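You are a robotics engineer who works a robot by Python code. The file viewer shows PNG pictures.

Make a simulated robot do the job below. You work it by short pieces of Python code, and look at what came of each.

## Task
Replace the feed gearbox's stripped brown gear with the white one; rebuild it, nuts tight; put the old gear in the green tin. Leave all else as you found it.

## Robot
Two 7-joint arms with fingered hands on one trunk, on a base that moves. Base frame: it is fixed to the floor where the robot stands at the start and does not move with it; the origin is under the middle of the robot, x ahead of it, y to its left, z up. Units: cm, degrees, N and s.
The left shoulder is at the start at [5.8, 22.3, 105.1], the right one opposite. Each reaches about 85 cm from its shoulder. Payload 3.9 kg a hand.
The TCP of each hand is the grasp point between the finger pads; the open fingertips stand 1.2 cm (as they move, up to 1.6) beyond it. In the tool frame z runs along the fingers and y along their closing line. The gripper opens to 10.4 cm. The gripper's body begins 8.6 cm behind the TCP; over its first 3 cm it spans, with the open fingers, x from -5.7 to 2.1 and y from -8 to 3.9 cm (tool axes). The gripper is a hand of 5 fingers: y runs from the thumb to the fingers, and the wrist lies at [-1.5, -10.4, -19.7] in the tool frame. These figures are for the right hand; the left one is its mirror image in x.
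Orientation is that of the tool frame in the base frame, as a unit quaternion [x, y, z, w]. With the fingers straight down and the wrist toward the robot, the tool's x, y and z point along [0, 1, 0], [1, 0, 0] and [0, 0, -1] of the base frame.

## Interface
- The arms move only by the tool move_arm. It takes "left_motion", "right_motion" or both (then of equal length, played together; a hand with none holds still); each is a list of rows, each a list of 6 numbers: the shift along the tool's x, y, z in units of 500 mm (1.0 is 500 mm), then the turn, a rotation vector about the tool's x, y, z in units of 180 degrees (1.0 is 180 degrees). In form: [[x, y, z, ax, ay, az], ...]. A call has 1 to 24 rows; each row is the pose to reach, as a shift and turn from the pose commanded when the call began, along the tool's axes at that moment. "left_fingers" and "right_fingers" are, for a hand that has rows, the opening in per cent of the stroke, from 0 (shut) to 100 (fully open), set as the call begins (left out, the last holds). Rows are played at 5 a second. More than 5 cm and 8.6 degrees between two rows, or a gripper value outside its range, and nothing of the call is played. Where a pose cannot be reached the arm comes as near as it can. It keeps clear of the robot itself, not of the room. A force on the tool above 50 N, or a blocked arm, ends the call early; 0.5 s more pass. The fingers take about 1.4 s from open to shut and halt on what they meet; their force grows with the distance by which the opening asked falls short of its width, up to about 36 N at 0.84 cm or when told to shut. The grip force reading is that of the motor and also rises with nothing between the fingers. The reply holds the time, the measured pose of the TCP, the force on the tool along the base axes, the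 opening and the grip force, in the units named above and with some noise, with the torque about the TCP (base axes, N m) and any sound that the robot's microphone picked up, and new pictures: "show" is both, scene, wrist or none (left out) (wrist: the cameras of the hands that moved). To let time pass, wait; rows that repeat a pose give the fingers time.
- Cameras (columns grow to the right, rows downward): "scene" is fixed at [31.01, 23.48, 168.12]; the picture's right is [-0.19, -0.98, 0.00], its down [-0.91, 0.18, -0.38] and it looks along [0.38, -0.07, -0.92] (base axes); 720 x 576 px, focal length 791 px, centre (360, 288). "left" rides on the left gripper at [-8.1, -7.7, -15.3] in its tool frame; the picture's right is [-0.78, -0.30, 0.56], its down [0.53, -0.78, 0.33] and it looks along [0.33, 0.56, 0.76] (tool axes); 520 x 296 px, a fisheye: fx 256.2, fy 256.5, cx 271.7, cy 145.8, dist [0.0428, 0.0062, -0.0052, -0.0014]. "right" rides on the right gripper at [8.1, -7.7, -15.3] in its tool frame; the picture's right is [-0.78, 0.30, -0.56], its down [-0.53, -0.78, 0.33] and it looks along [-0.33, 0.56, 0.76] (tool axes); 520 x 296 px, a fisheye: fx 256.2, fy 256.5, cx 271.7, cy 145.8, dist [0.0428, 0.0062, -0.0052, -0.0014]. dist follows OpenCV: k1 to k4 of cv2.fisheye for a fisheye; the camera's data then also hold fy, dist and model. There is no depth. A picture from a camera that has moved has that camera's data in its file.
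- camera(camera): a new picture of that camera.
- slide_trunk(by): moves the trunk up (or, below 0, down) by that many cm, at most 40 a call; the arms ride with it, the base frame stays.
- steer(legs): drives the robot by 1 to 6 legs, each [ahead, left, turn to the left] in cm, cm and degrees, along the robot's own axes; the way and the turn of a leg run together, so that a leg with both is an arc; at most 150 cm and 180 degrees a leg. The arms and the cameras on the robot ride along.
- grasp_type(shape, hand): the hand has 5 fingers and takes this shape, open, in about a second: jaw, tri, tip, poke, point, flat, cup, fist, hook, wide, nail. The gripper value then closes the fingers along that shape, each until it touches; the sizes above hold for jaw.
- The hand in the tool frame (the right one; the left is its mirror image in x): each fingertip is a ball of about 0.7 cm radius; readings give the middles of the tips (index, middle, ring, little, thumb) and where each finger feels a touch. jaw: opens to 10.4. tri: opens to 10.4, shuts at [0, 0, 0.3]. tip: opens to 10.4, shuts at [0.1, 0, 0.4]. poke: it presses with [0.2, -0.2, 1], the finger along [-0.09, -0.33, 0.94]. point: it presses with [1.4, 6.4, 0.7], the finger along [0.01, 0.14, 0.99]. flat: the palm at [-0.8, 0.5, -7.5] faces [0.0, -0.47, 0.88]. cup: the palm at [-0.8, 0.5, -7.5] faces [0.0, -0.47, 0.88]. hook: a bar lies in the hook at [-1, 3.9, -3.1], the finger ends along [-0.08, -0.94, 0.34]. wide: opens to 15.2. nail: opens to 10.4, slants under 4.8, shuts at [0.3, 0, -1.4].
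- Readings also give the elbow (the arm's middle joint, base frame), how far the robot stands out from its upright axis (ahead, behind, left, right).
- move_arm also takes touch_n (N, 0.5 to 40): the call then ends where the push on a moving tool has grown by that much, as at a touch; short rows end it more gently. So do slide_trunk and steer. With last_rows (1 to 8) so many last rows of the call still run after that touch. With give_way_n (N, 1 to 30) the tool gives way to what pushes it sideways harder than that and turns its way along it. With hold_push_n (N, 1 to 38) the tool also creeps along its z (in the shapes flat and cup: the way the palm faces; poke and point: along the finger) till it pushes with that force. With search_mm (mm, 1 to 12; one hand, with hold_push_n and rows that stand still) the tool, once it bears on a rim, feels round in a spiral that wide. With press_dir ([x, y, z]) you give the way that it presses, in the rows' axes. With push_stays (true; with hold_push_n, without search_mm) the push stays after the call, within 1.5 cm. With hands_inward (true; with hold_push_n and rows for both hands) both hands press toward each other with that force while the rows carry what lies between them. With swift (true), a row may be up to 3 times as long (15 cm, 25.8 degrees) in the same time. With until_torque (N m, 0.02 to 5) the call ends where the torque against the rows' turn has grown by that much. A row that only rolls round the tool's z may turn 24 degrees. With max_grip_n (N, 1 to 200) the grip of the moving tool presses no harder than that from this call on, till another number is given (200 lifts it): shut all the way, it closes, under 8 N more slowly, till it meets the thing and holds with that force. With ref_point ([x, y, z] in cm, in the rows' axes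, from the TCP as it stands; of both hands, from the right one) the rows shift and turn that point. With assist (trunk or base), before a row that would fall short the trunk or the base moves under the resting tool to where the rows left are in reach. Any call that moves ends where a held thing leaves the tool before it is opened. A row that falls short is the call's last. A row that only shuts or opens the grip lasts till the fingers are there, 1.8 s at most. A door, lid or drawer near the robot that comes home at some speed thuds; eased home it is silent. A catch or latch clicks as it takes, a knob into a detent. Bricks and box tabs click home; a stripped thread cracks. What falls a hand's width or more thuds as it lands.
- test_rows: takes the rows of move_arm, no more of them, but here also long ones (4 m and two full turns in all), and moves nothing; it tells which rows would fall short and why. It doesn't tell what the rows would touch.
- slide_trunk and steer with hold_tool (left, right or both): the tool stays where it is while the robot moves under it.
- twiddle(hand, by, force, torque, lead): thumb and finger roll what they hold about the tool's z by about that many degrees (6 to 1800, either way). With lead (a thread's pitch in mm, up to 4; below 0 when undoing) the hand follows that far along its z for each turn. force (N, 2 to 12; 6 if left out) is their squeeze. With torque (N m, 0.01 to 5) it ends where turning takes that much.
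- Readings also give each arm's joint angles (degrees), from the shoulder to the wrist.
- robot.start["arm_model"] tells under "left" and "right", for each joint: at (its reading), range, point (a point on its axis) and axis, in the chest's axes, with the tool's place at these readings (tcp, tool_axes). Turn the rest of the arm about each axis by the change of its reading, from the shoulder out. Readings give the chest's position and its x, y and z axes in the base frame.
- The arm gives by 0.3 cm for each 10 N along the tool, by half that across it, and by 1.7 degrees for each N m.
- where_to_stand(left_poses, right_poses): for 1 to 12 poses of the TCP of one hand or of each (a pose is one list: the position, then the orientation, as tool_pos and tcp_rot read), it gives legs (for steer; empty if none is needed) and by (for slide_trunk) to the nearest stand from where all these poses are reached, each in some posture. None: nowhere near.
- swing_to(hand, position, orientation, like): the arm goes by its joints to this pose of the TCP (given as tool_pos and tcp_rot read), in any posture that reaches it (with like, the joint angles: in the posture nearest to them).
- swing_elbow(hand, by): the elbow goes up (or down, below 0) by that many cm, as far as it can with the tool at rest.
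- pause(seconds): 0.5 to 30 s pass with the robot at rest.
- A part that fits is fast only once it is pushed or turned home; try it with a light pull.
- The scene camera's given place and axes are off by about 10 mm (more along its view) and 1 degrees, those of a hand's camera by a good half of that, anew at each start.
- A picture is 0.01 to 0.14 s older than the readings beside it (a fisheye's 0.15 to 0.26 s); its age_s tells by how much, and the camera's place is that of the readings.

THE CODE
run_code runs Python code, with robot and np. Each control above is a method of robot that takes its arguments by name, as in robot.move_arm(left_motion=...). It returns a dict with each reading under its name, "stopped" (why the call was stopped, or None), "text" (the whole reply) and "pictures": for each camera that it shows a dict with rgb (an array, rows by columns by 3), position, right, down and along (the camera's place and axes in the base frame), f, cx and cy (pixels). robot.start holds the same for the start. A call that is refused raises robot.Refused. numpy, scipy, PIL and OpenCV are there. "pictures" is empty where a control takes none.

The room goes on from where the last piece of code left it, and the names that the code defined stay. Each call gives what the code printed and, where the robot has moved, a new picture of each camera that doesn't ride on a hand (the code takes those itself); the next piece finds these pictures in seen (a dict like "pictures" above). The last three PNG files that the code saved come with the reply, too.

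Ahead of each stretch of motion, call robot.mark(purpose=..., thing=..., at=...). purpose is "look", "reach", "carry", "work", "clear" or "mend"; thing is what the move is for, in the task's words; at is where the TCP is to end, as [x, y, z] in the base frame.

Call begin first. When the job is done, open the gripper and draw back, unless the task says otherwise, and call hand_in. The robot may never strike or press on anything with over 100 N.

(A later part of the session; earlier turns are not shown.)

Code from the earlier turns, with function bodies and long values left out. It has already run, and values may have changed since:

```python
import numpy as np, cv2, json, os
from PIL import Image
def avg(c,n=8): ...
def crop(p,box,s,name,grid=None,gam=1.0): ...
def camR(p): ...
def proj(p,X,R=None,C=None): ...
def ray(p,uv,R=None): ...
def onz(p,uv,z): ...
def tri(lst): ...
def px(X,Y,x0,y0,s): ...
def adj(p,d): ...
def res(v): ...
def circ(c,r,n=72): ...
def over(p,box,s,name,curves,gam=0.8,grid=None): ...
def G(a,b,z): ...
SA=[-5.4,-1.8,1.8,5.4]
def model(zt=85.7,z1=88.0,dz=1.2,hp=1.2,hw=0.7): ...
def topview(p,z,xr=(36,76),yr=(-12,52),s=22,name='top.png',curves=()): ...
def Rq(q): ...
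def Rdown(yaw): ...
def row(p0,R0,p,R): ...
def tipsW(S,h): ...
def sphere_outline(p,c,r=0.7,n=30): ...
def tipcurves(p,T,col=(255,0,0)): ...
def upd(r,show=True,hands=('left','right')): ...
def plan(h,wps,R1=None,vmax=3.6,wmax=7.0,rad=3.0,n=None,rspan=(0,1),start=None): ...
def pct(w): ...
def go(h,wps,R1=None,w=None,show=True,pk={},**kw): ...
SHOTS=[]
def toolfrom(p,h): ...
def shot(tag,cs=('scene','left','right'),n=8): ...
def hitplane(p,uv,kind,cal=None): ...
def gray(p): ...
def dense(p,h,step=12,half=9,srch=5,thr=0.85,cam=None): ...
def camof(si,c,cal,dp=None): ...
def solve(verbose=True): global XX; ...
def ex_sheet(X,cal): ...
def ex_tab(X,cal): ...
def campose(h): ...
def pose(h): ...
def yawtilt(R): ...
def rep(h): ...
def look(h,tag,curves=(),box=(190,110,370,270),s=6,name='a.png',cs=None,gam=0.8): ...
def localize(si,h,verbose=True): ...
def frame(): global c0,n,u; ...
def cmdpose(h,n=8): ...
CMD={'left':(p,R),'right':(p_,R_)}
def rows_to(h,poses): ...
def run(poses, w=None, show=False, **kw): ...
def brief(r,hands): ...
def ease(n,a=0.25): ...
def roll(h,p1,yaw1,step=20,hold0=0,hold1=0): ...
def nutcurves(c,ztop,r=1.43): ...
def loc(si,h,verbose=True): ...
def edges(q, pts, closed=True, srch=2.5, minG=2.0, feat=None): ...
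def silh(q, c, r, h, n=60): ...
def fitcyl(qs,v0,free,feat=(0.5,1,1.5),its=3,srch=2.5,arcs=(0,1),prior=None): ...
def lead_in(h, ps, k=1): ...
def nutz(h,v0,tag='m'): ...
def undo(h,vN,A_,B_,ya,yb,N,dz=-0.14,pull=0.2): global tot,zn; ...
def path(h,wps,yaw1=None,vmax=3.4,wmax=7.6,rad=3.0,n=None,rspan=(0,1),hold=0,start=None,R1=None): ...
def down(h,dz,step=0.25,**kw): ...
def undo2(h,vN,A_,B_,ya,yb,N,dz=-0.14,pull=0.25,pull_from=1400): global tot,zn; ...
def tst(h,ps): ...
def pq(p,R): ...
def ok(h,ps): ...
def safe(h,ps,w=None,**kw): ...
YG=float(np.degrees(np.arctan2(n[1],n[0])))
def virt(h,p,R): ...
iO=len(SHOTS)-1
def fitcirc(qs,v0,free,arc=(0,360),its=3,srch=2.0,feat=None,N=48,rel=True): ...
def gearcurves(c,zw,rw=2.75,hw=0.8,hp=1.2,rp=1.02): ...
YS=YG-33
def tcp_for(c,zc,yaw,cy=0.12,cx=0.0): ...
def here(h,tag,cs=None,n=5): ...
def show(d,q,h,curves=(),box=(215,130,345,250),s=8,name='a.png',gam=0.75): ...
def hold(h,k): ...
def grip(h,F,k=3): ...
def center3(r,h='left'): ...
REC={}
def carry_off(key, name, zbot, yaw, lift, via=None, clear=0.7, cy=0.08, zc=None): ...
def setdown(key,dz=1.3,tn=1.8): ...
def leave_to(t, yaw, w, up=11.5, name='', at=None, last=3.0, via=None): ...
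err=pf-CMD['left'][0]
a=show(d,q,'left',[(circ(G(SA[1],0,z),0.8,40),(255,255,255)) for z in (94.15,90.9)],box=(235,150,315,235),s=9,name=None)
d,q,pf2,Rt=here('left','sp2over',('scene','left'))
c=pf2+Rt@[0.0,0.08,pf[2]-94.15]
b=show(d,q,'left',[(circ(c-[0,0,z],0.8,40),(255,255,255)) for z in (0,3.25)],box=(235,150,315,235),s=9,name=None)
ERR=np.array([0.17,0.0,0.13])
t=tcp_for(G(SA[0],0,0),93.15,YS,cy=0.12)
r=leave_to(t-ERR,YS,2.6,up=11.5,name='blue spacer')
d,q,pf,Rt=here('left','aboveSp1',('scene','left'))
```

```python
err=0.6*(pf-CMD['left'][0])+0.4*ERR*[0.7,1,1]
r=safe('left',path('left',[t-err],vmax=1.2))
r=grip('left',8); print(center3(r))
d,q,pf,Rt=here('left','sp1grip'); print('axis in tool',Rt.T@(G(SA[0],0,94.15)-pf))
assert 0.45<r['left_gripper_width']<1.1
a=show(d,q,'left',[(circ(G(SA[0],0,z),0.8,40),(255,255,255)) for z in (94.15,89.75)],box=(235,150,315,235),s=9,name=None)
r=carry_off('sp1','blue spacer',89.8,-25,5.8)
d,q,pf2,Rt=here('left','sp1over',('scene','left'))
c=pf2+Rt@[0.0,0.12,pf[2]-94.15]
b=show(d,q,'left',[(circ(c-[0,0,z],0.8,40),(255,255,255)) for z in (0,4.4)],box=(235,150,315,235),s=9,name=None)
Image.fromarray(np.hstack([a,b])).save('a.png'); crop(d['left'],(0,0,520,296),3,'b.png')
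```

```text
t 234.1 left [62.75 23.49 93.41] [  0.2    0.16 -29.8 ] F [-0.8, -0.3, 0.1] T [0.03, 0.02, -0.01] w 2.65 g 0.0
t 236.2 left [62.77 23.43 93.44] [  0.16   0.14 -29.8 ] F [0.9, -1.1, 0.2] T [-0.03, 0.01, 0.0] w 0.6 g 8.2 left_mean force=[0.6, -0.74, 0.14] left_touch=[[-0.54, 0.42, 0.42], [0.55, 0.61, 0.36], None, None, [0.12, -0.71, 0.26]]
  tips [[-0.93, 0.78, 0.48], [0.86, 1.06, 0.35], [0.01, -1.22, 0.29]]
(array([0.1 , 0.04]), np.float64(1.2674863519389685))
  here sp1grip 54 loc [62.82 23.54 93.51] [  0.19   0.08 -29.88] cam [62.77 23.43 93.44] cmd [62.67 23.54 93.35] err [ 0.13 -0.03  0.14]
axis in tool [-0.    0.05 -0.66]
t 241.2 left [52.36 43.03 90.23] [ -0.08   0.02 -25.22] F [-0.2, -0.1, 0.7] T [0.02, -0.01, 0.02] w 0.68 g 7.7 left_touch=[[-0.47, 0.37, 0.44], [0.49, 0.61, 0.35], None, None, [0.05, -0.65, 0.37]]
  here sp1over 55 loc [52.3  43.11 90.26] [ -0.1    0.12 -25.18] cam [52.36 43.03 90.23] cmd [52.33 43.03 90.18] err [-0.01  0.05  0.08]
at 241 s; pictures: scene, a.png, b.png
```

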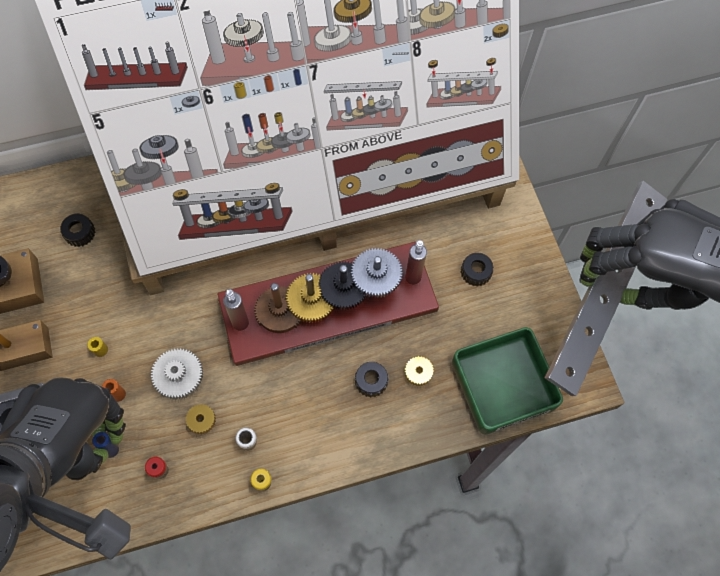

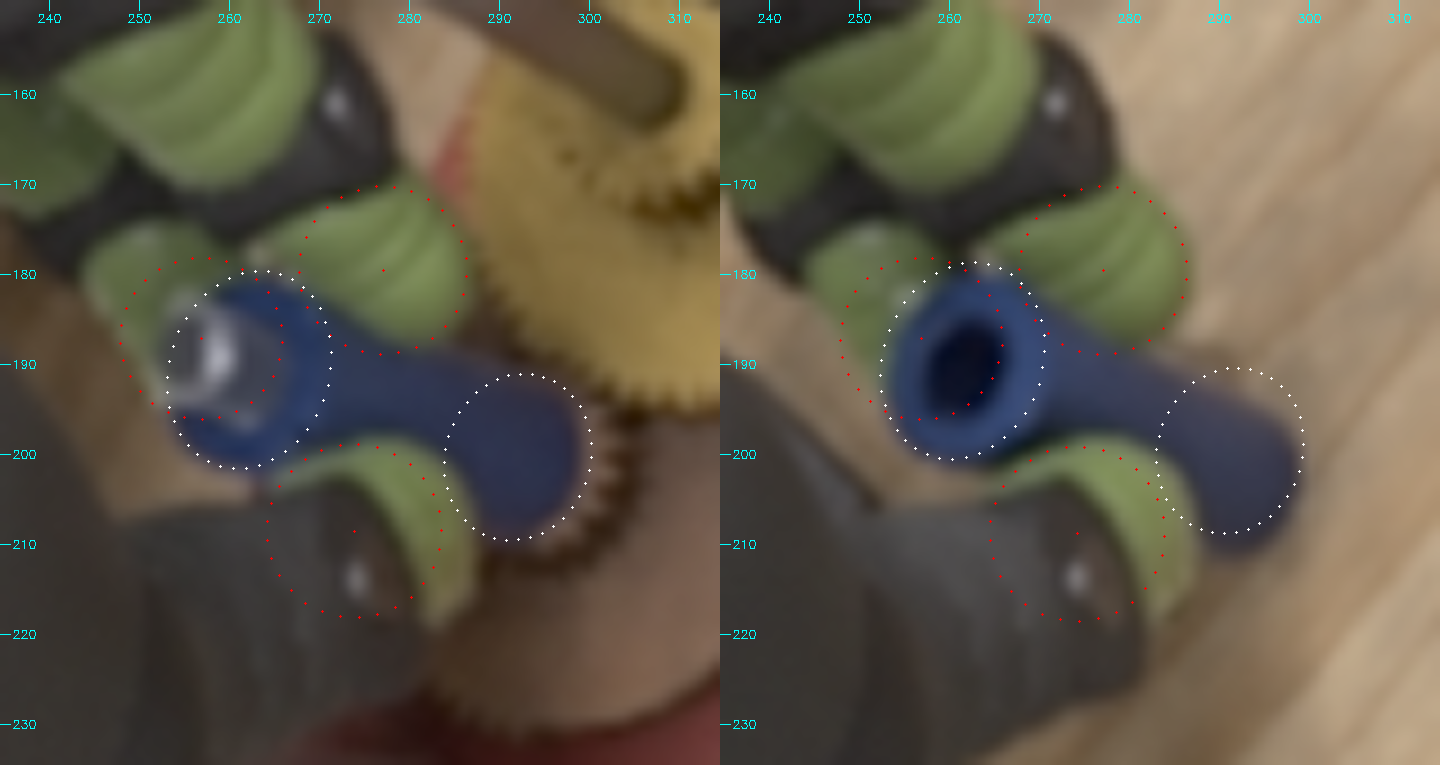

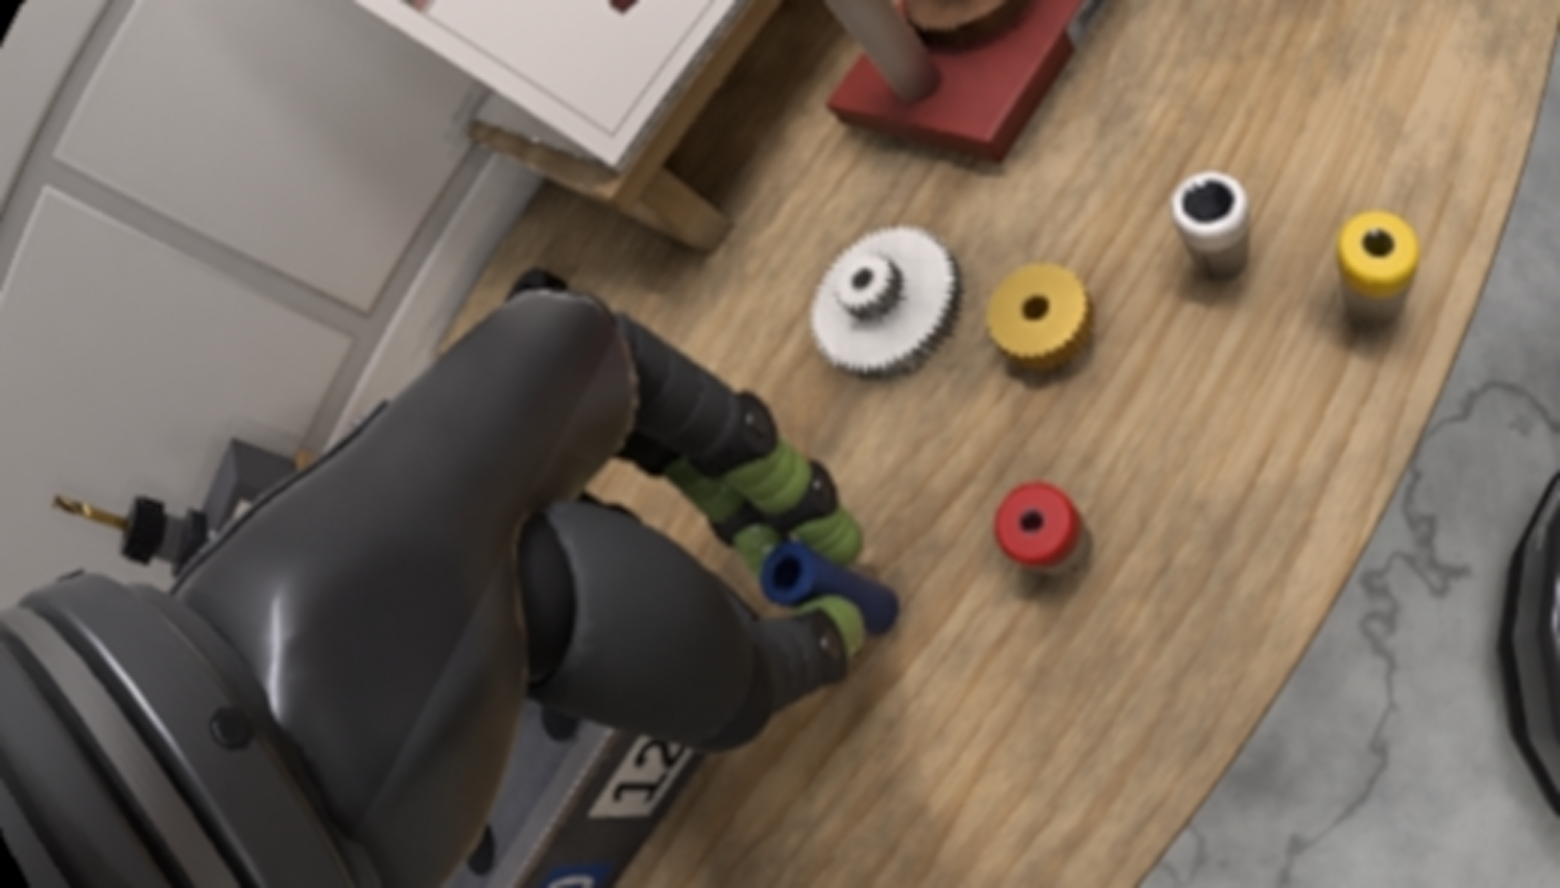

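```python
r=setdown('sp1'); assert r['stopped']
YQ=YG-38; ZW=[88.55,89.65,90.75,91.85]
t=tcp_for(G(SA[3],0,0),ZW[3]+0.8,YQ,cy=0.08)
ERR=np.array([0.13,0.0,0.13])
r=leave_to(t-ERR,YQ,3.0,up=10,name='grey gear',last=3.6)
d,q,pf,Rt=here('left','aboveG4',('scene','left','right'))
qr,_,_=loc(len(SHOTS)-1,'right',False)
cs=gearcurves(G(SA[3],0,0),ZW[3],rw=2.7,hp=1.15,rp=1.1)
show(d,q,'left',cs,box=(240,150,350,250),s=10)
over(qr,(170,50,260,130),12,'b.png',cs,0.65)
crop(d['scene'],(60,320,200,480),6,'c.png',20,0.8)
```

```text
t 243.2 left [52.51 43.   89.61] [ -0.01   0.09 -25.13] F [0.3, -0.1, -1.3] T [-0.03, -0.02, 0.04] w 0.68 g 7.7 left_touch=[[-0.45, 0.41, 0.43], [0.44, 0.59, 0.39], None, None, [0.01, -0.76, 0.29]]
    ["stopped in row 7 (left hand): the force on the tool changed by as much as was asked; the commanded pose now lies on the row's line, as far along as the tool got"]
  here sp1_set 56 loc [52.5  42.99 89.59] [ -0.09   0.14 -25.19] cam [52.51 43.   89.61] cmd [52.34 43.08 89.52] err [ 0.16 -0.08  0.08]
t 248.9 left [63.52 12.5  96.59] [  0.07   0.09 -34.56] F [0.4, 0.5, 0.5] T [0.0, -0.03, -0.02] w 3.16 g 0.1
  here aboveG4 57 loc [63.47 12.53 96.6 ] [  0.1   -0.11 -34.57] cam [63.52 12.5  96.59] cmd [63.28 12.74 96.47] err [ 0.21 -0.22  0.13]
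at 249 s; pictures: scene, a.png, b.png, c.png
```

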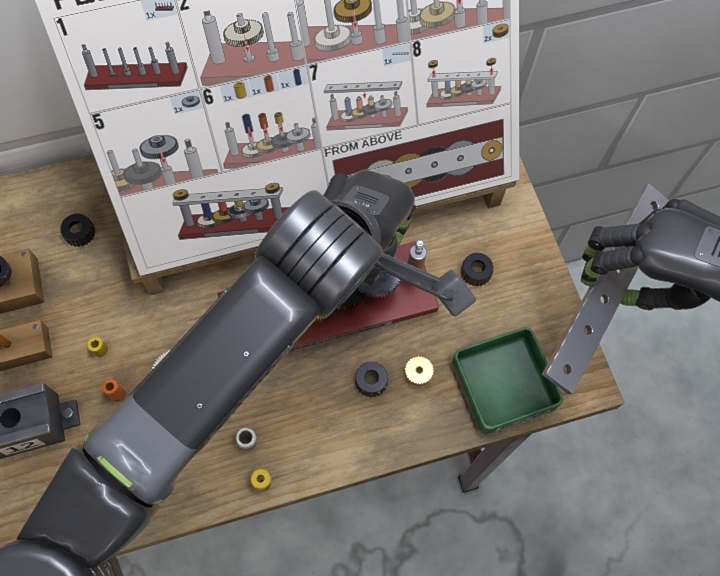

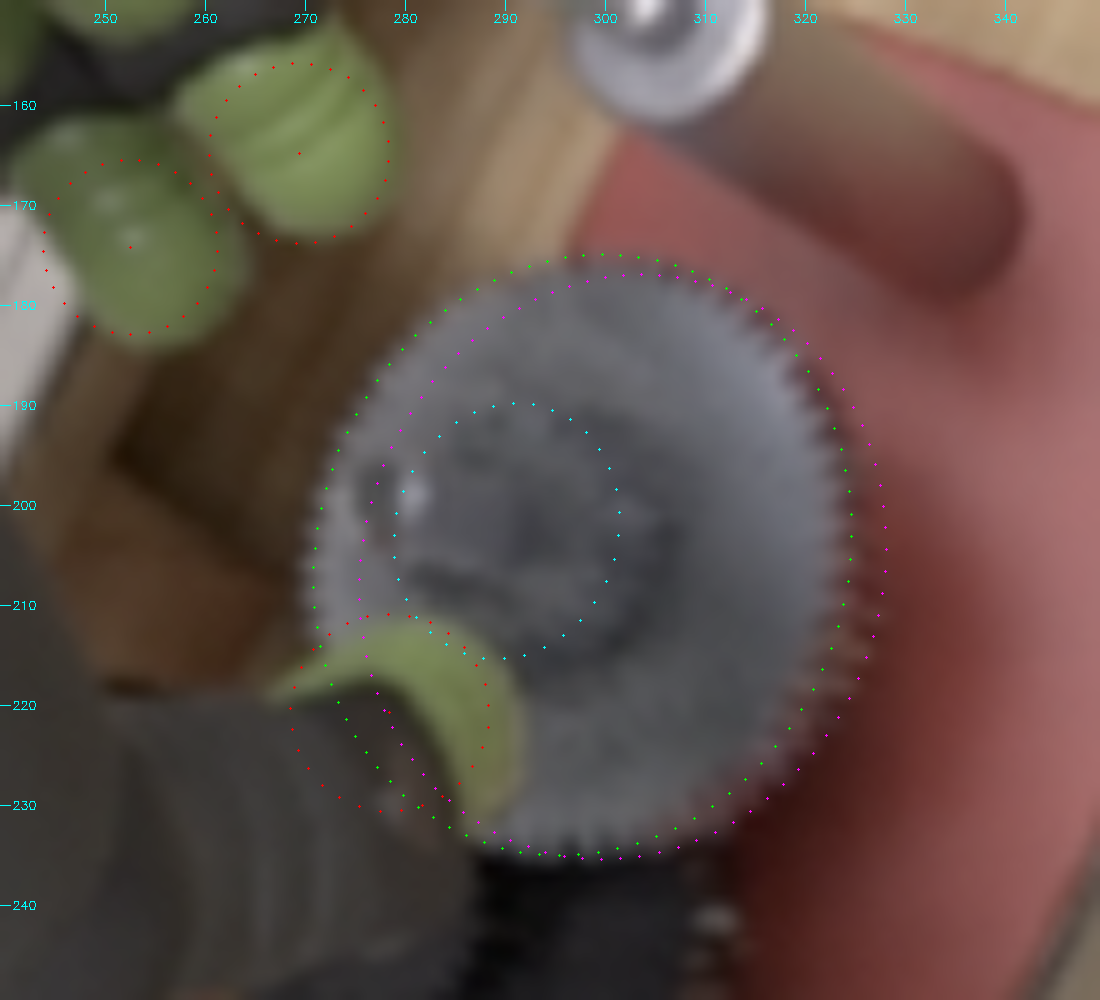

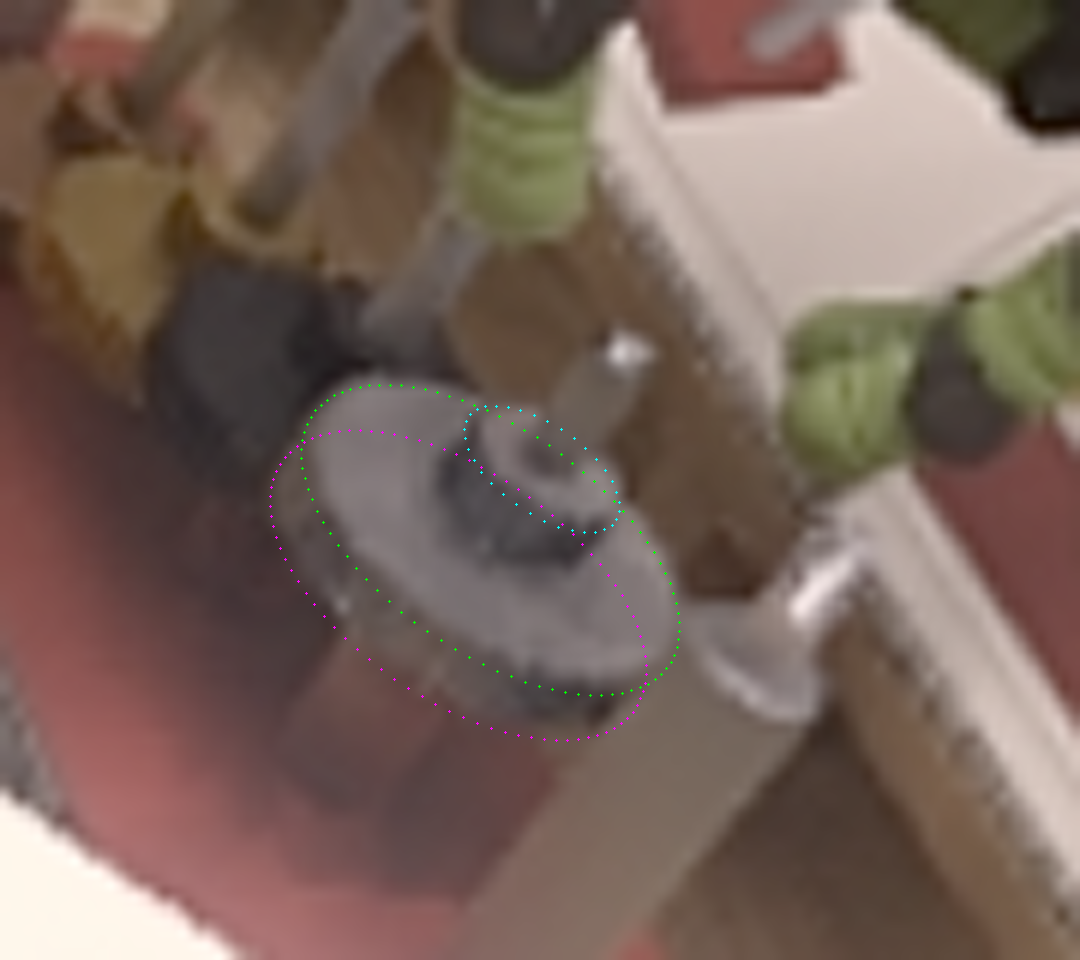

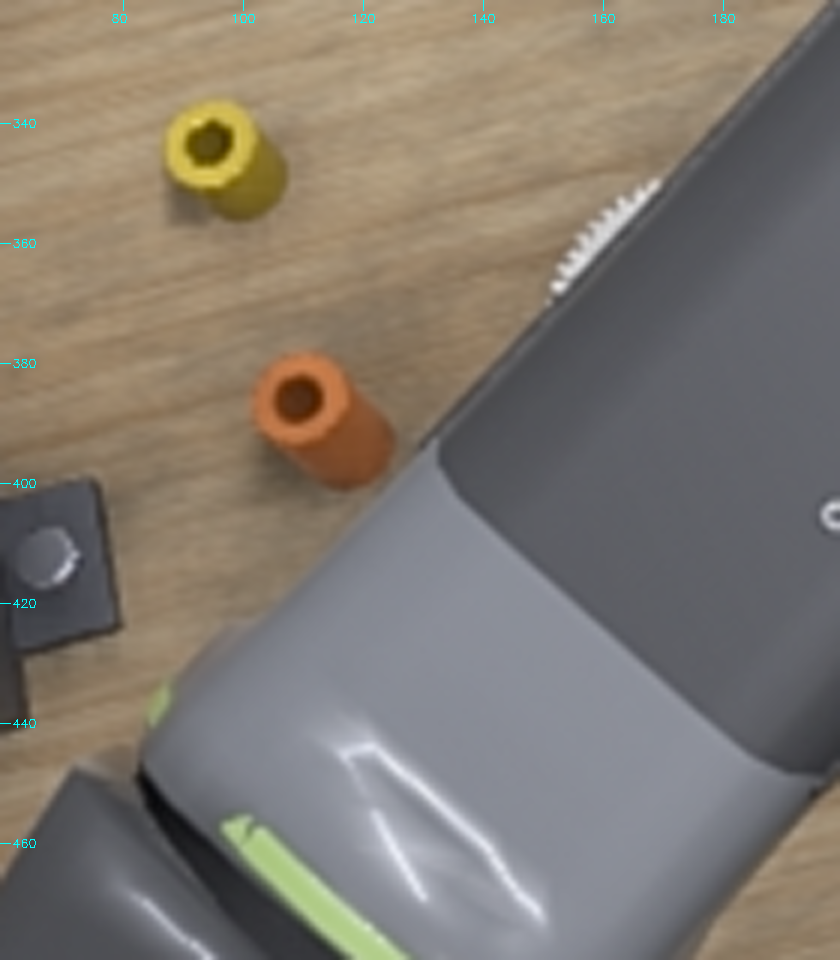

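```python
ZW=[88.6,89.7,90.8,91.9]
t=tcp_for(G(SA[3],0,0),ZW[3]+0.77,YQ,cy=0.08)
err=0.5*(pf-CMD['left'][0])+0.5*ERR
r=safe('left',path('left',[t-err],vmax=1.2))
r=grip('left',10); print(center3(r))
d,q,pf,Rt=here('left','g4grip',('left','right')); print('axis in tool',Rt.T@(G(SA[3],0,ZW[3])-pf))
a=show(d,q,'left',gearcurves(G(SA[3],0,0),ZW[3],rw=2.7,hp=1.15,rp=1.1),box=(225,150,330,240),s=10)
qr,_,_=loc(len(SHOTS)-1,'right',False)
over(qr,(170,50,260,130),12,'b.png',gearcurves(G(SA[3],0,0),ZW[3],rw=2.7,hp=1.15,rp=1.1),0.65)
a=crop(SHOTS[iO]['right'],(60,0,330,260),3,None,20,0.8); b=crop(d['right'],(60,0,330,260),3,None,20,0.8); Image.fromarray(np.hstack([a,b])).save('c.png')
```

```text
t 250.4 left [63.35 12.77 93.29] [  0.01  -0.31 -34.57] F [0.1, -0.4, 4.8] T [-0.02, -0.04, 0.0] w 3.19 g 6.9 left_touch=[[-1.19, 2.3, 1.21], [1.19, 2.02, 1.23], None, None, [0.05, -2.3, 1.02]]
t 251.5 left [63.35 12.94 93.13] [ -0.08  -0.2  -34.56] F [-3.5, 1.9, 5.3] T [-0.02, 0.03, 0.0] w 2.54 g 10.3 left_mean force=[-2.36, 1.78, 4.82] left_touch=[[-0.77, 1.7, 0.97], [0.59, 1.04, 0.21], None, None, [0.24, -2.05, 1.1]]
  tips [[-0.76, 1.7, 0.31], [0.88, 1.46, 0.22], [0.0, -1.95, 0.25]]
(array([-0.18, -0.08]), np.float64(1.8749135658292495))
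  here g4grip 58 loc [63.32 12.95 93.2 ] [ -0.02  -0.24 -34.51] cam [63.35 12.94 93.13] cmd [63.24 12.85 92.89] err [0.09 0.1  0.29]
axis in tool [-0.13  0.26  1.28]
at 251 s; pictures: scene, a.png, b.png, c.png
```

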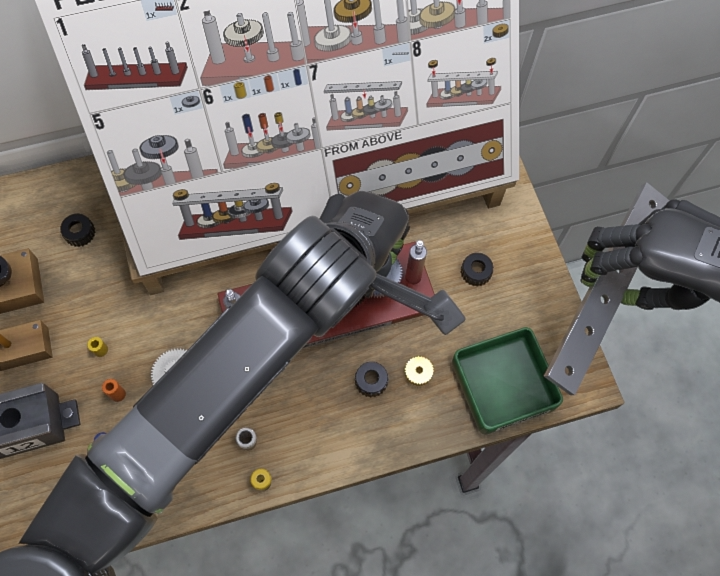

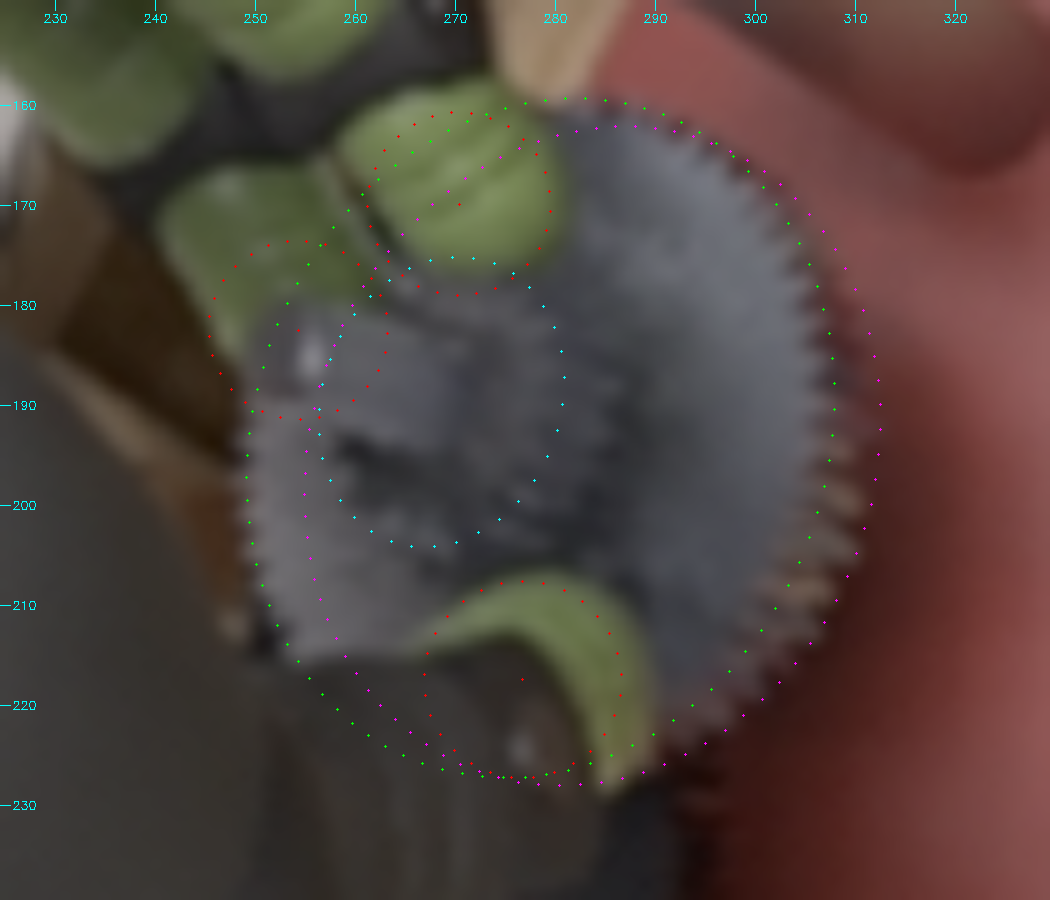

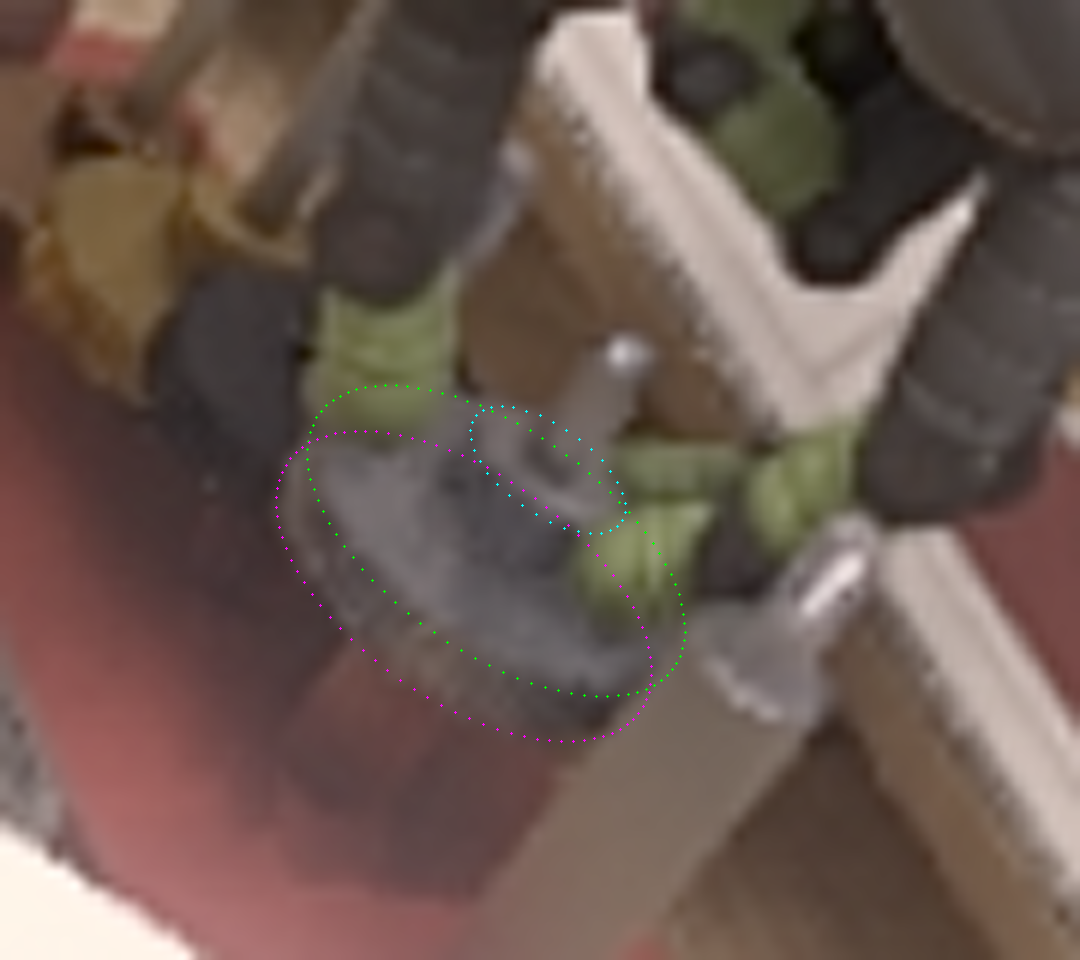

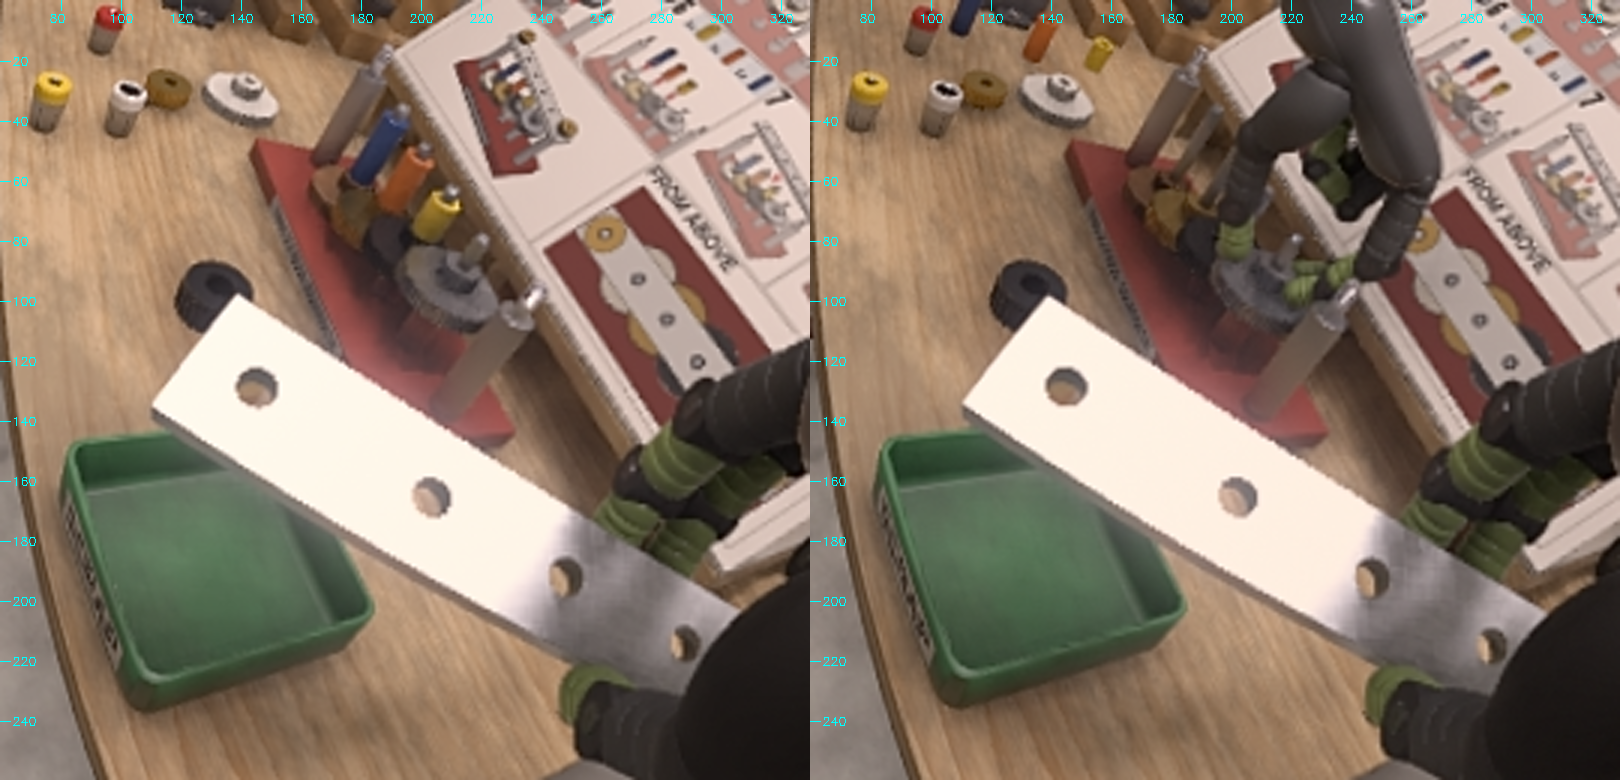

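```python
p,R=CMD['left']; p1=p+[0.05,-0.13,0.28]
r=run({'left':[(p+(p1-p)*0.6,R),(p1,R),(p1,R),(p1,R),(p1,R)]},{'left':0},max_grip_n=10); print([r['left_fingertips'][i] for i in (0,1,4)],center3(r))
d,q,pf,Rt=here('left','g4grip2',('left','right')); print('axis in tool',Rt.T@(G(SA[3],0,ZW[3])-pf))
a=show(d,q,'left',gearcurves(G(SA[3],0,0),ZW[3]+0.05,rw=2.7,hp=1.15,rp=1.1),box=(225,150,330,240),s=10)
qr,_,_=loc(len(SHOTS)-1,'right',False)
over(qr,(170,50,260,130),12,'b.png',gearcurves(G(SA[3],0,0),ZW[3]+0.05,rw=2.7,hp=1.15,rp=1.1),0.65)
```

```text
t 252.6 left [63.31 13.   93.1 ] [  0.14  -0.09 -34.36] F [-2.9, 3.7, 2.6] T [-0.03, -0.02, 0.0] w 2.5 g 10.4 left_mean force=[-2.87, 3.92, 1.94] left_touch=[[-0.8, 1.64, 0.98], [0.55, 1.09, 0.2], None, None, [0.24, -2.14, 1.12]]
[[-0.81, 1.58, 0.36], [0.88, 1.46, 0.22], [0.09, -1.92, 0.33]] (array([-0.08, -0.1 ]), np.float64(1.8299323440716797))
  here g4grip2 59 loc [63.33 12.91 93.21] [  0.07  -0.1  -34.44] cam [63.31 13.   93.1 ] cmd [63.29 12.72 93.17] err [0.04 0.22 0.  ]
axis in tool [-0.12  0.25  1.28]
at 253 s; pictures: scene, a.png, b.png
```

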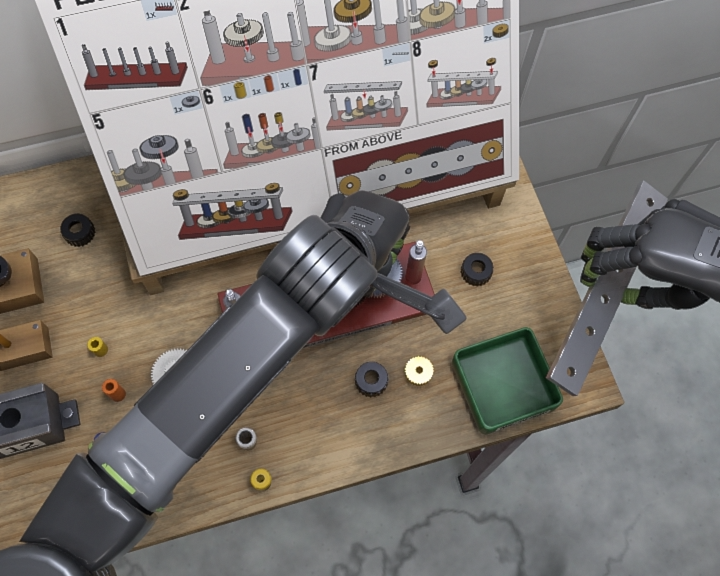

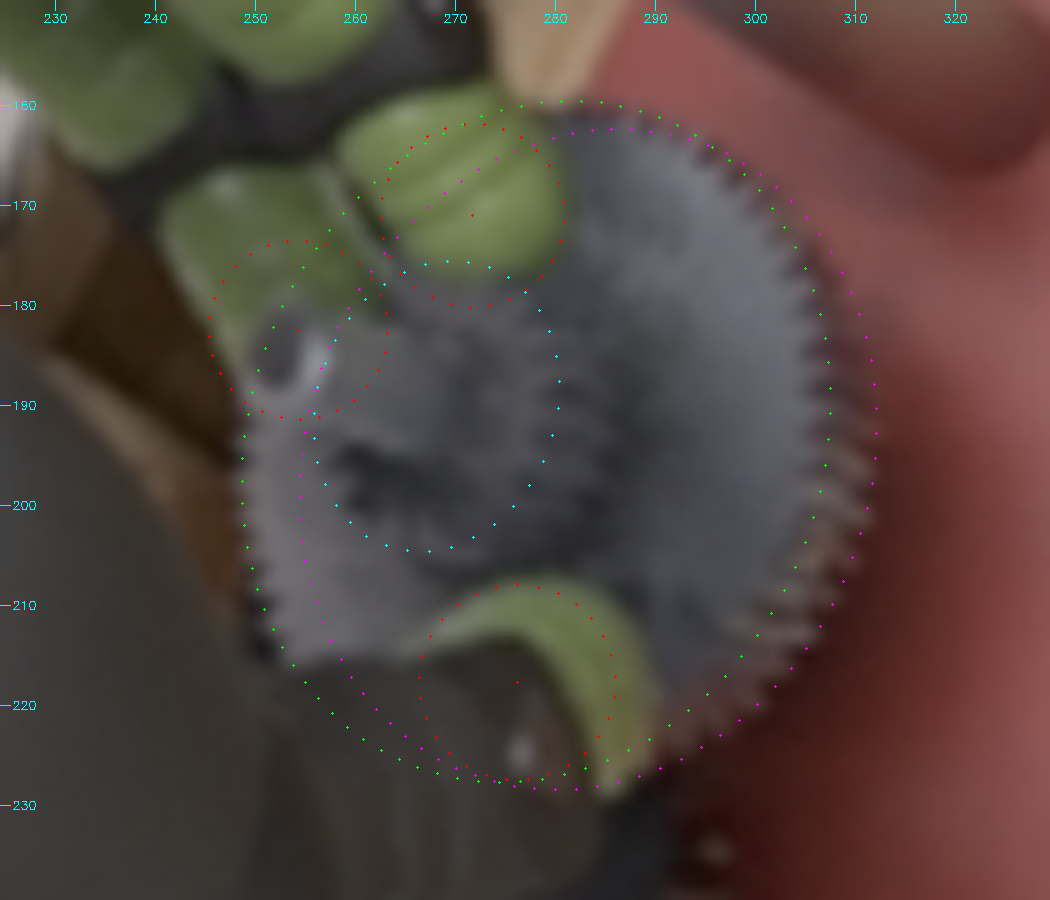

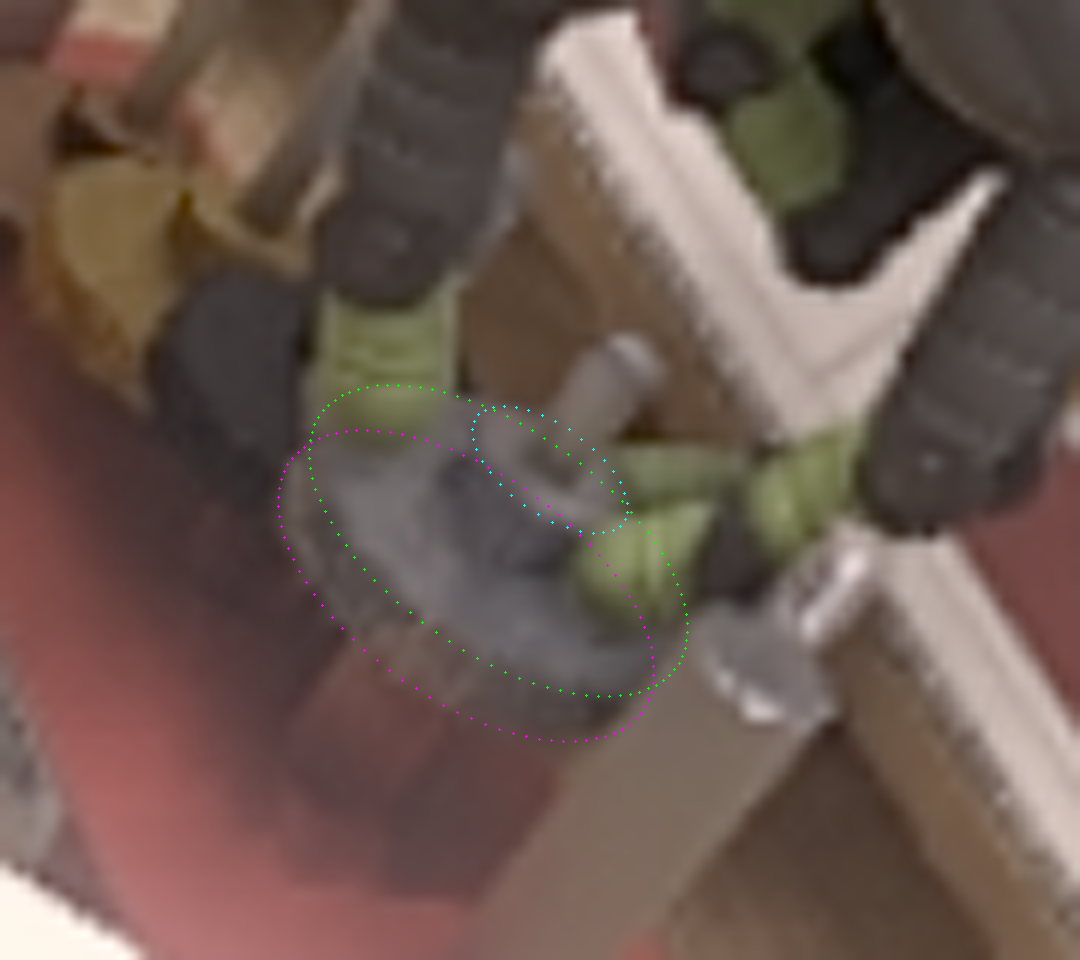

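```python
robot.mark(purpose='mend',thing='grey gear',at=[63.4,12.7,93.35])
p,R=CMD['left']; p1=p+[0.02,0.0,0.17]
r=run({'left':[(p1,R)]*3},{'left':3.0}); print([r['left_fingertips'][i] for i in (0,1,4)])
d,q,pf,Rt=here('left','g4open',('left','right')); print('axis in tool',Rt.T@(G(SA[3],0,ZW[3])-pf))
qr,_,_=loc(len(SHOTS)-1,'right',False)
over(qr,(170,50,260,130),12,'b.png',gearcurves(G(SA[3],0,0),ZW[3]+0.05,rw=2.7,hp=1.15,rp=1.1),0.65)
```

```text
t 253.7 left [63.43 12.61 93.39] [  0.12  -0.06 -34.59] F [0.3, -0.4, -0.3] T [0.02, -0.02, -0.01] w 2.82 g 0.1 left_mean force=[-0.31, 0.69, 0.14]
[[-0.75, 2.19, 0.38], [0.9, 2.17, 0.43], [-0.06, -2.43, 0.32]]
  here g4open 60 loc [63.4  12.61 93.4 ] [  0.07  -0.13 -34.58] cam [63.43 12.61 93.39] cmd [63.31 12.72 93.34] err [ 0.11 -0.11  0.05]
axis in tool [ 0.1  -0.    1.49]
at 254 s; pictures: scene, b.png
```

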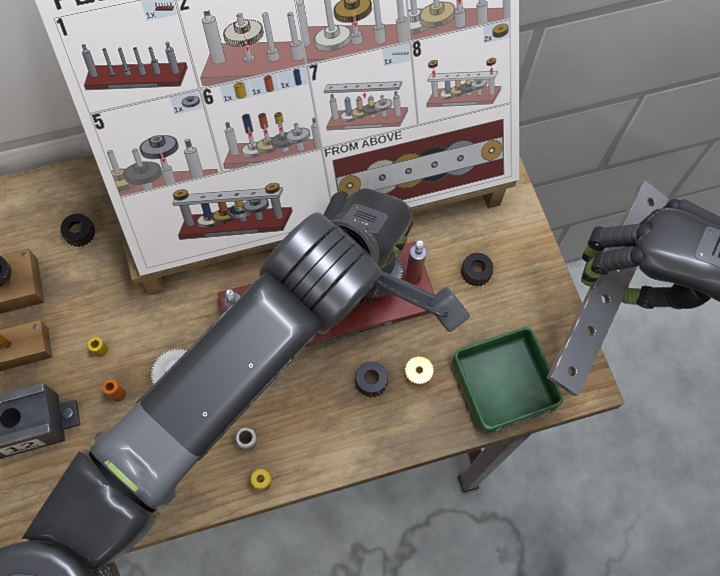

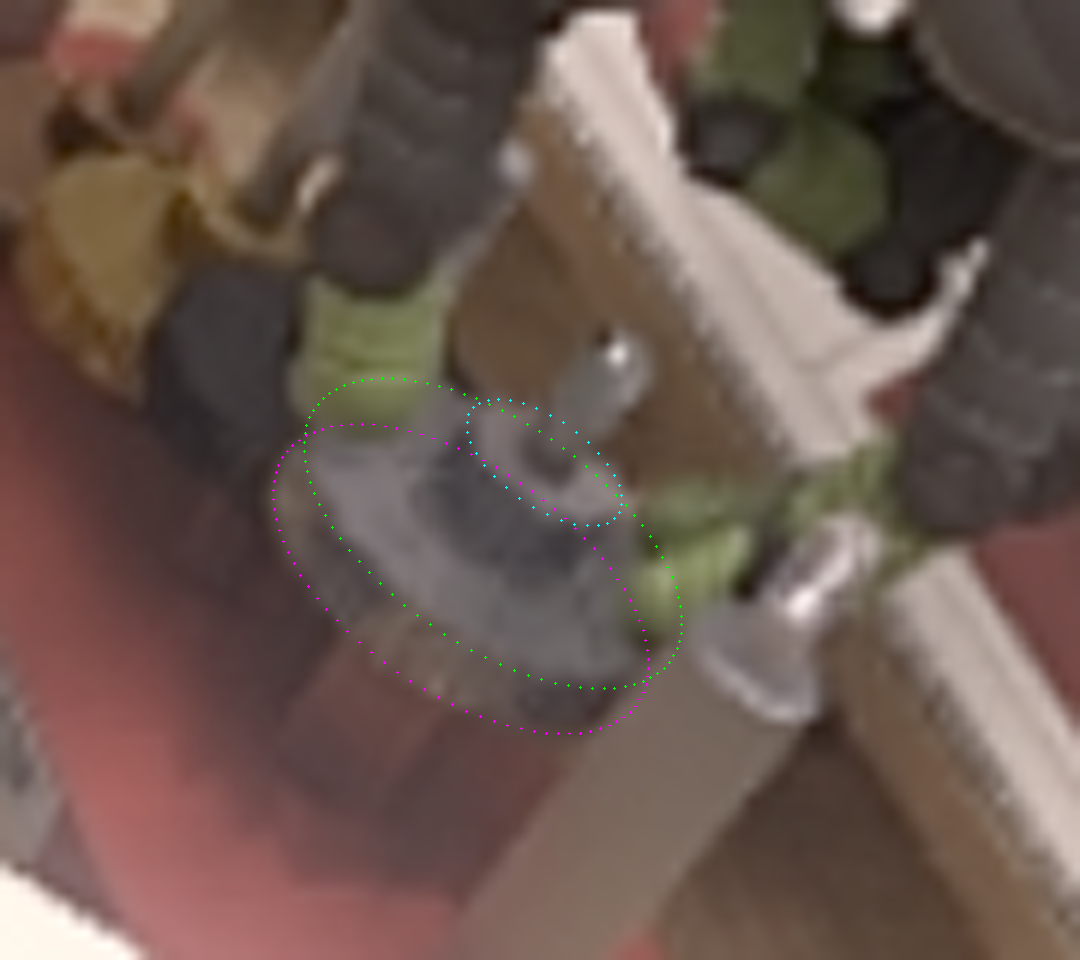

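```python
robot.mark(purpose='reach',thing='grey gear',at=[63.4,12.7,93.35])
p,R=CMD['left']; p1=p+[0,0.05,-0.08]
r=run({'left':[(p1,R),(p1+[0,0,0.001],R),(p1,R)]},{'left':0},max_grip_n=10); print([r['left_fingertips'][i] for i in (0,1,4)],center3(r))
d,q,pf,Rt=here('left','g4grip3',('left','right')); print('axis in tool',Rt.T@(G(SA[3],0,ZW[3])-pf))
a=show(d,q,'left',gearcurves(G(SA[3],0,0),ZW[3]+0.05,rw=2.7,hp=1.15,rp=1.1),box=(225,150,330,240),s=10)
qr,_,_=loc(len(SHOTS)-1,'right',False)
over(qr,(170,50,260,130),12,'b.png',gearcurves(G(SA[3],0,0),ZW[3]+0.05,rw=2.7,hp=1.15,rp=1.1),0.65)
```

```text
t 255.2 left [63.58 12.69 93.43] [ -0.02  -0.13 -34.51] F [1.8, -2.0, 0.8] T [-0.04, 0.0, 0.03] w 1.55 g 10.1 left_mean force=[1.87, -1.09, 0.56] left_touch=[[-0.58, 0.79, 0.6], [0.71, 0.77, 0.3], None, None, [0.13, -0.98, 0.25]]
[[-0.86, 1.11, 0.45], [0.84, 1.21, 0.16], [0.05, -1.45, 0.2]] (array([ 0.06, -0.01]), np.float64(1.444800182084102))
  here g4grip3 61 loc [63.48 12.73 93.33] [  0.06  -0.17 -34.54] cam [63.58 12.69 93.43] cmd [63.31 12.77 93.26] err [ 0.2  -0.05  0.1 ]
axis in tool [-0.05 -0.02  1.46]
at 255 s; pictures: scene, a.png, b.png
```

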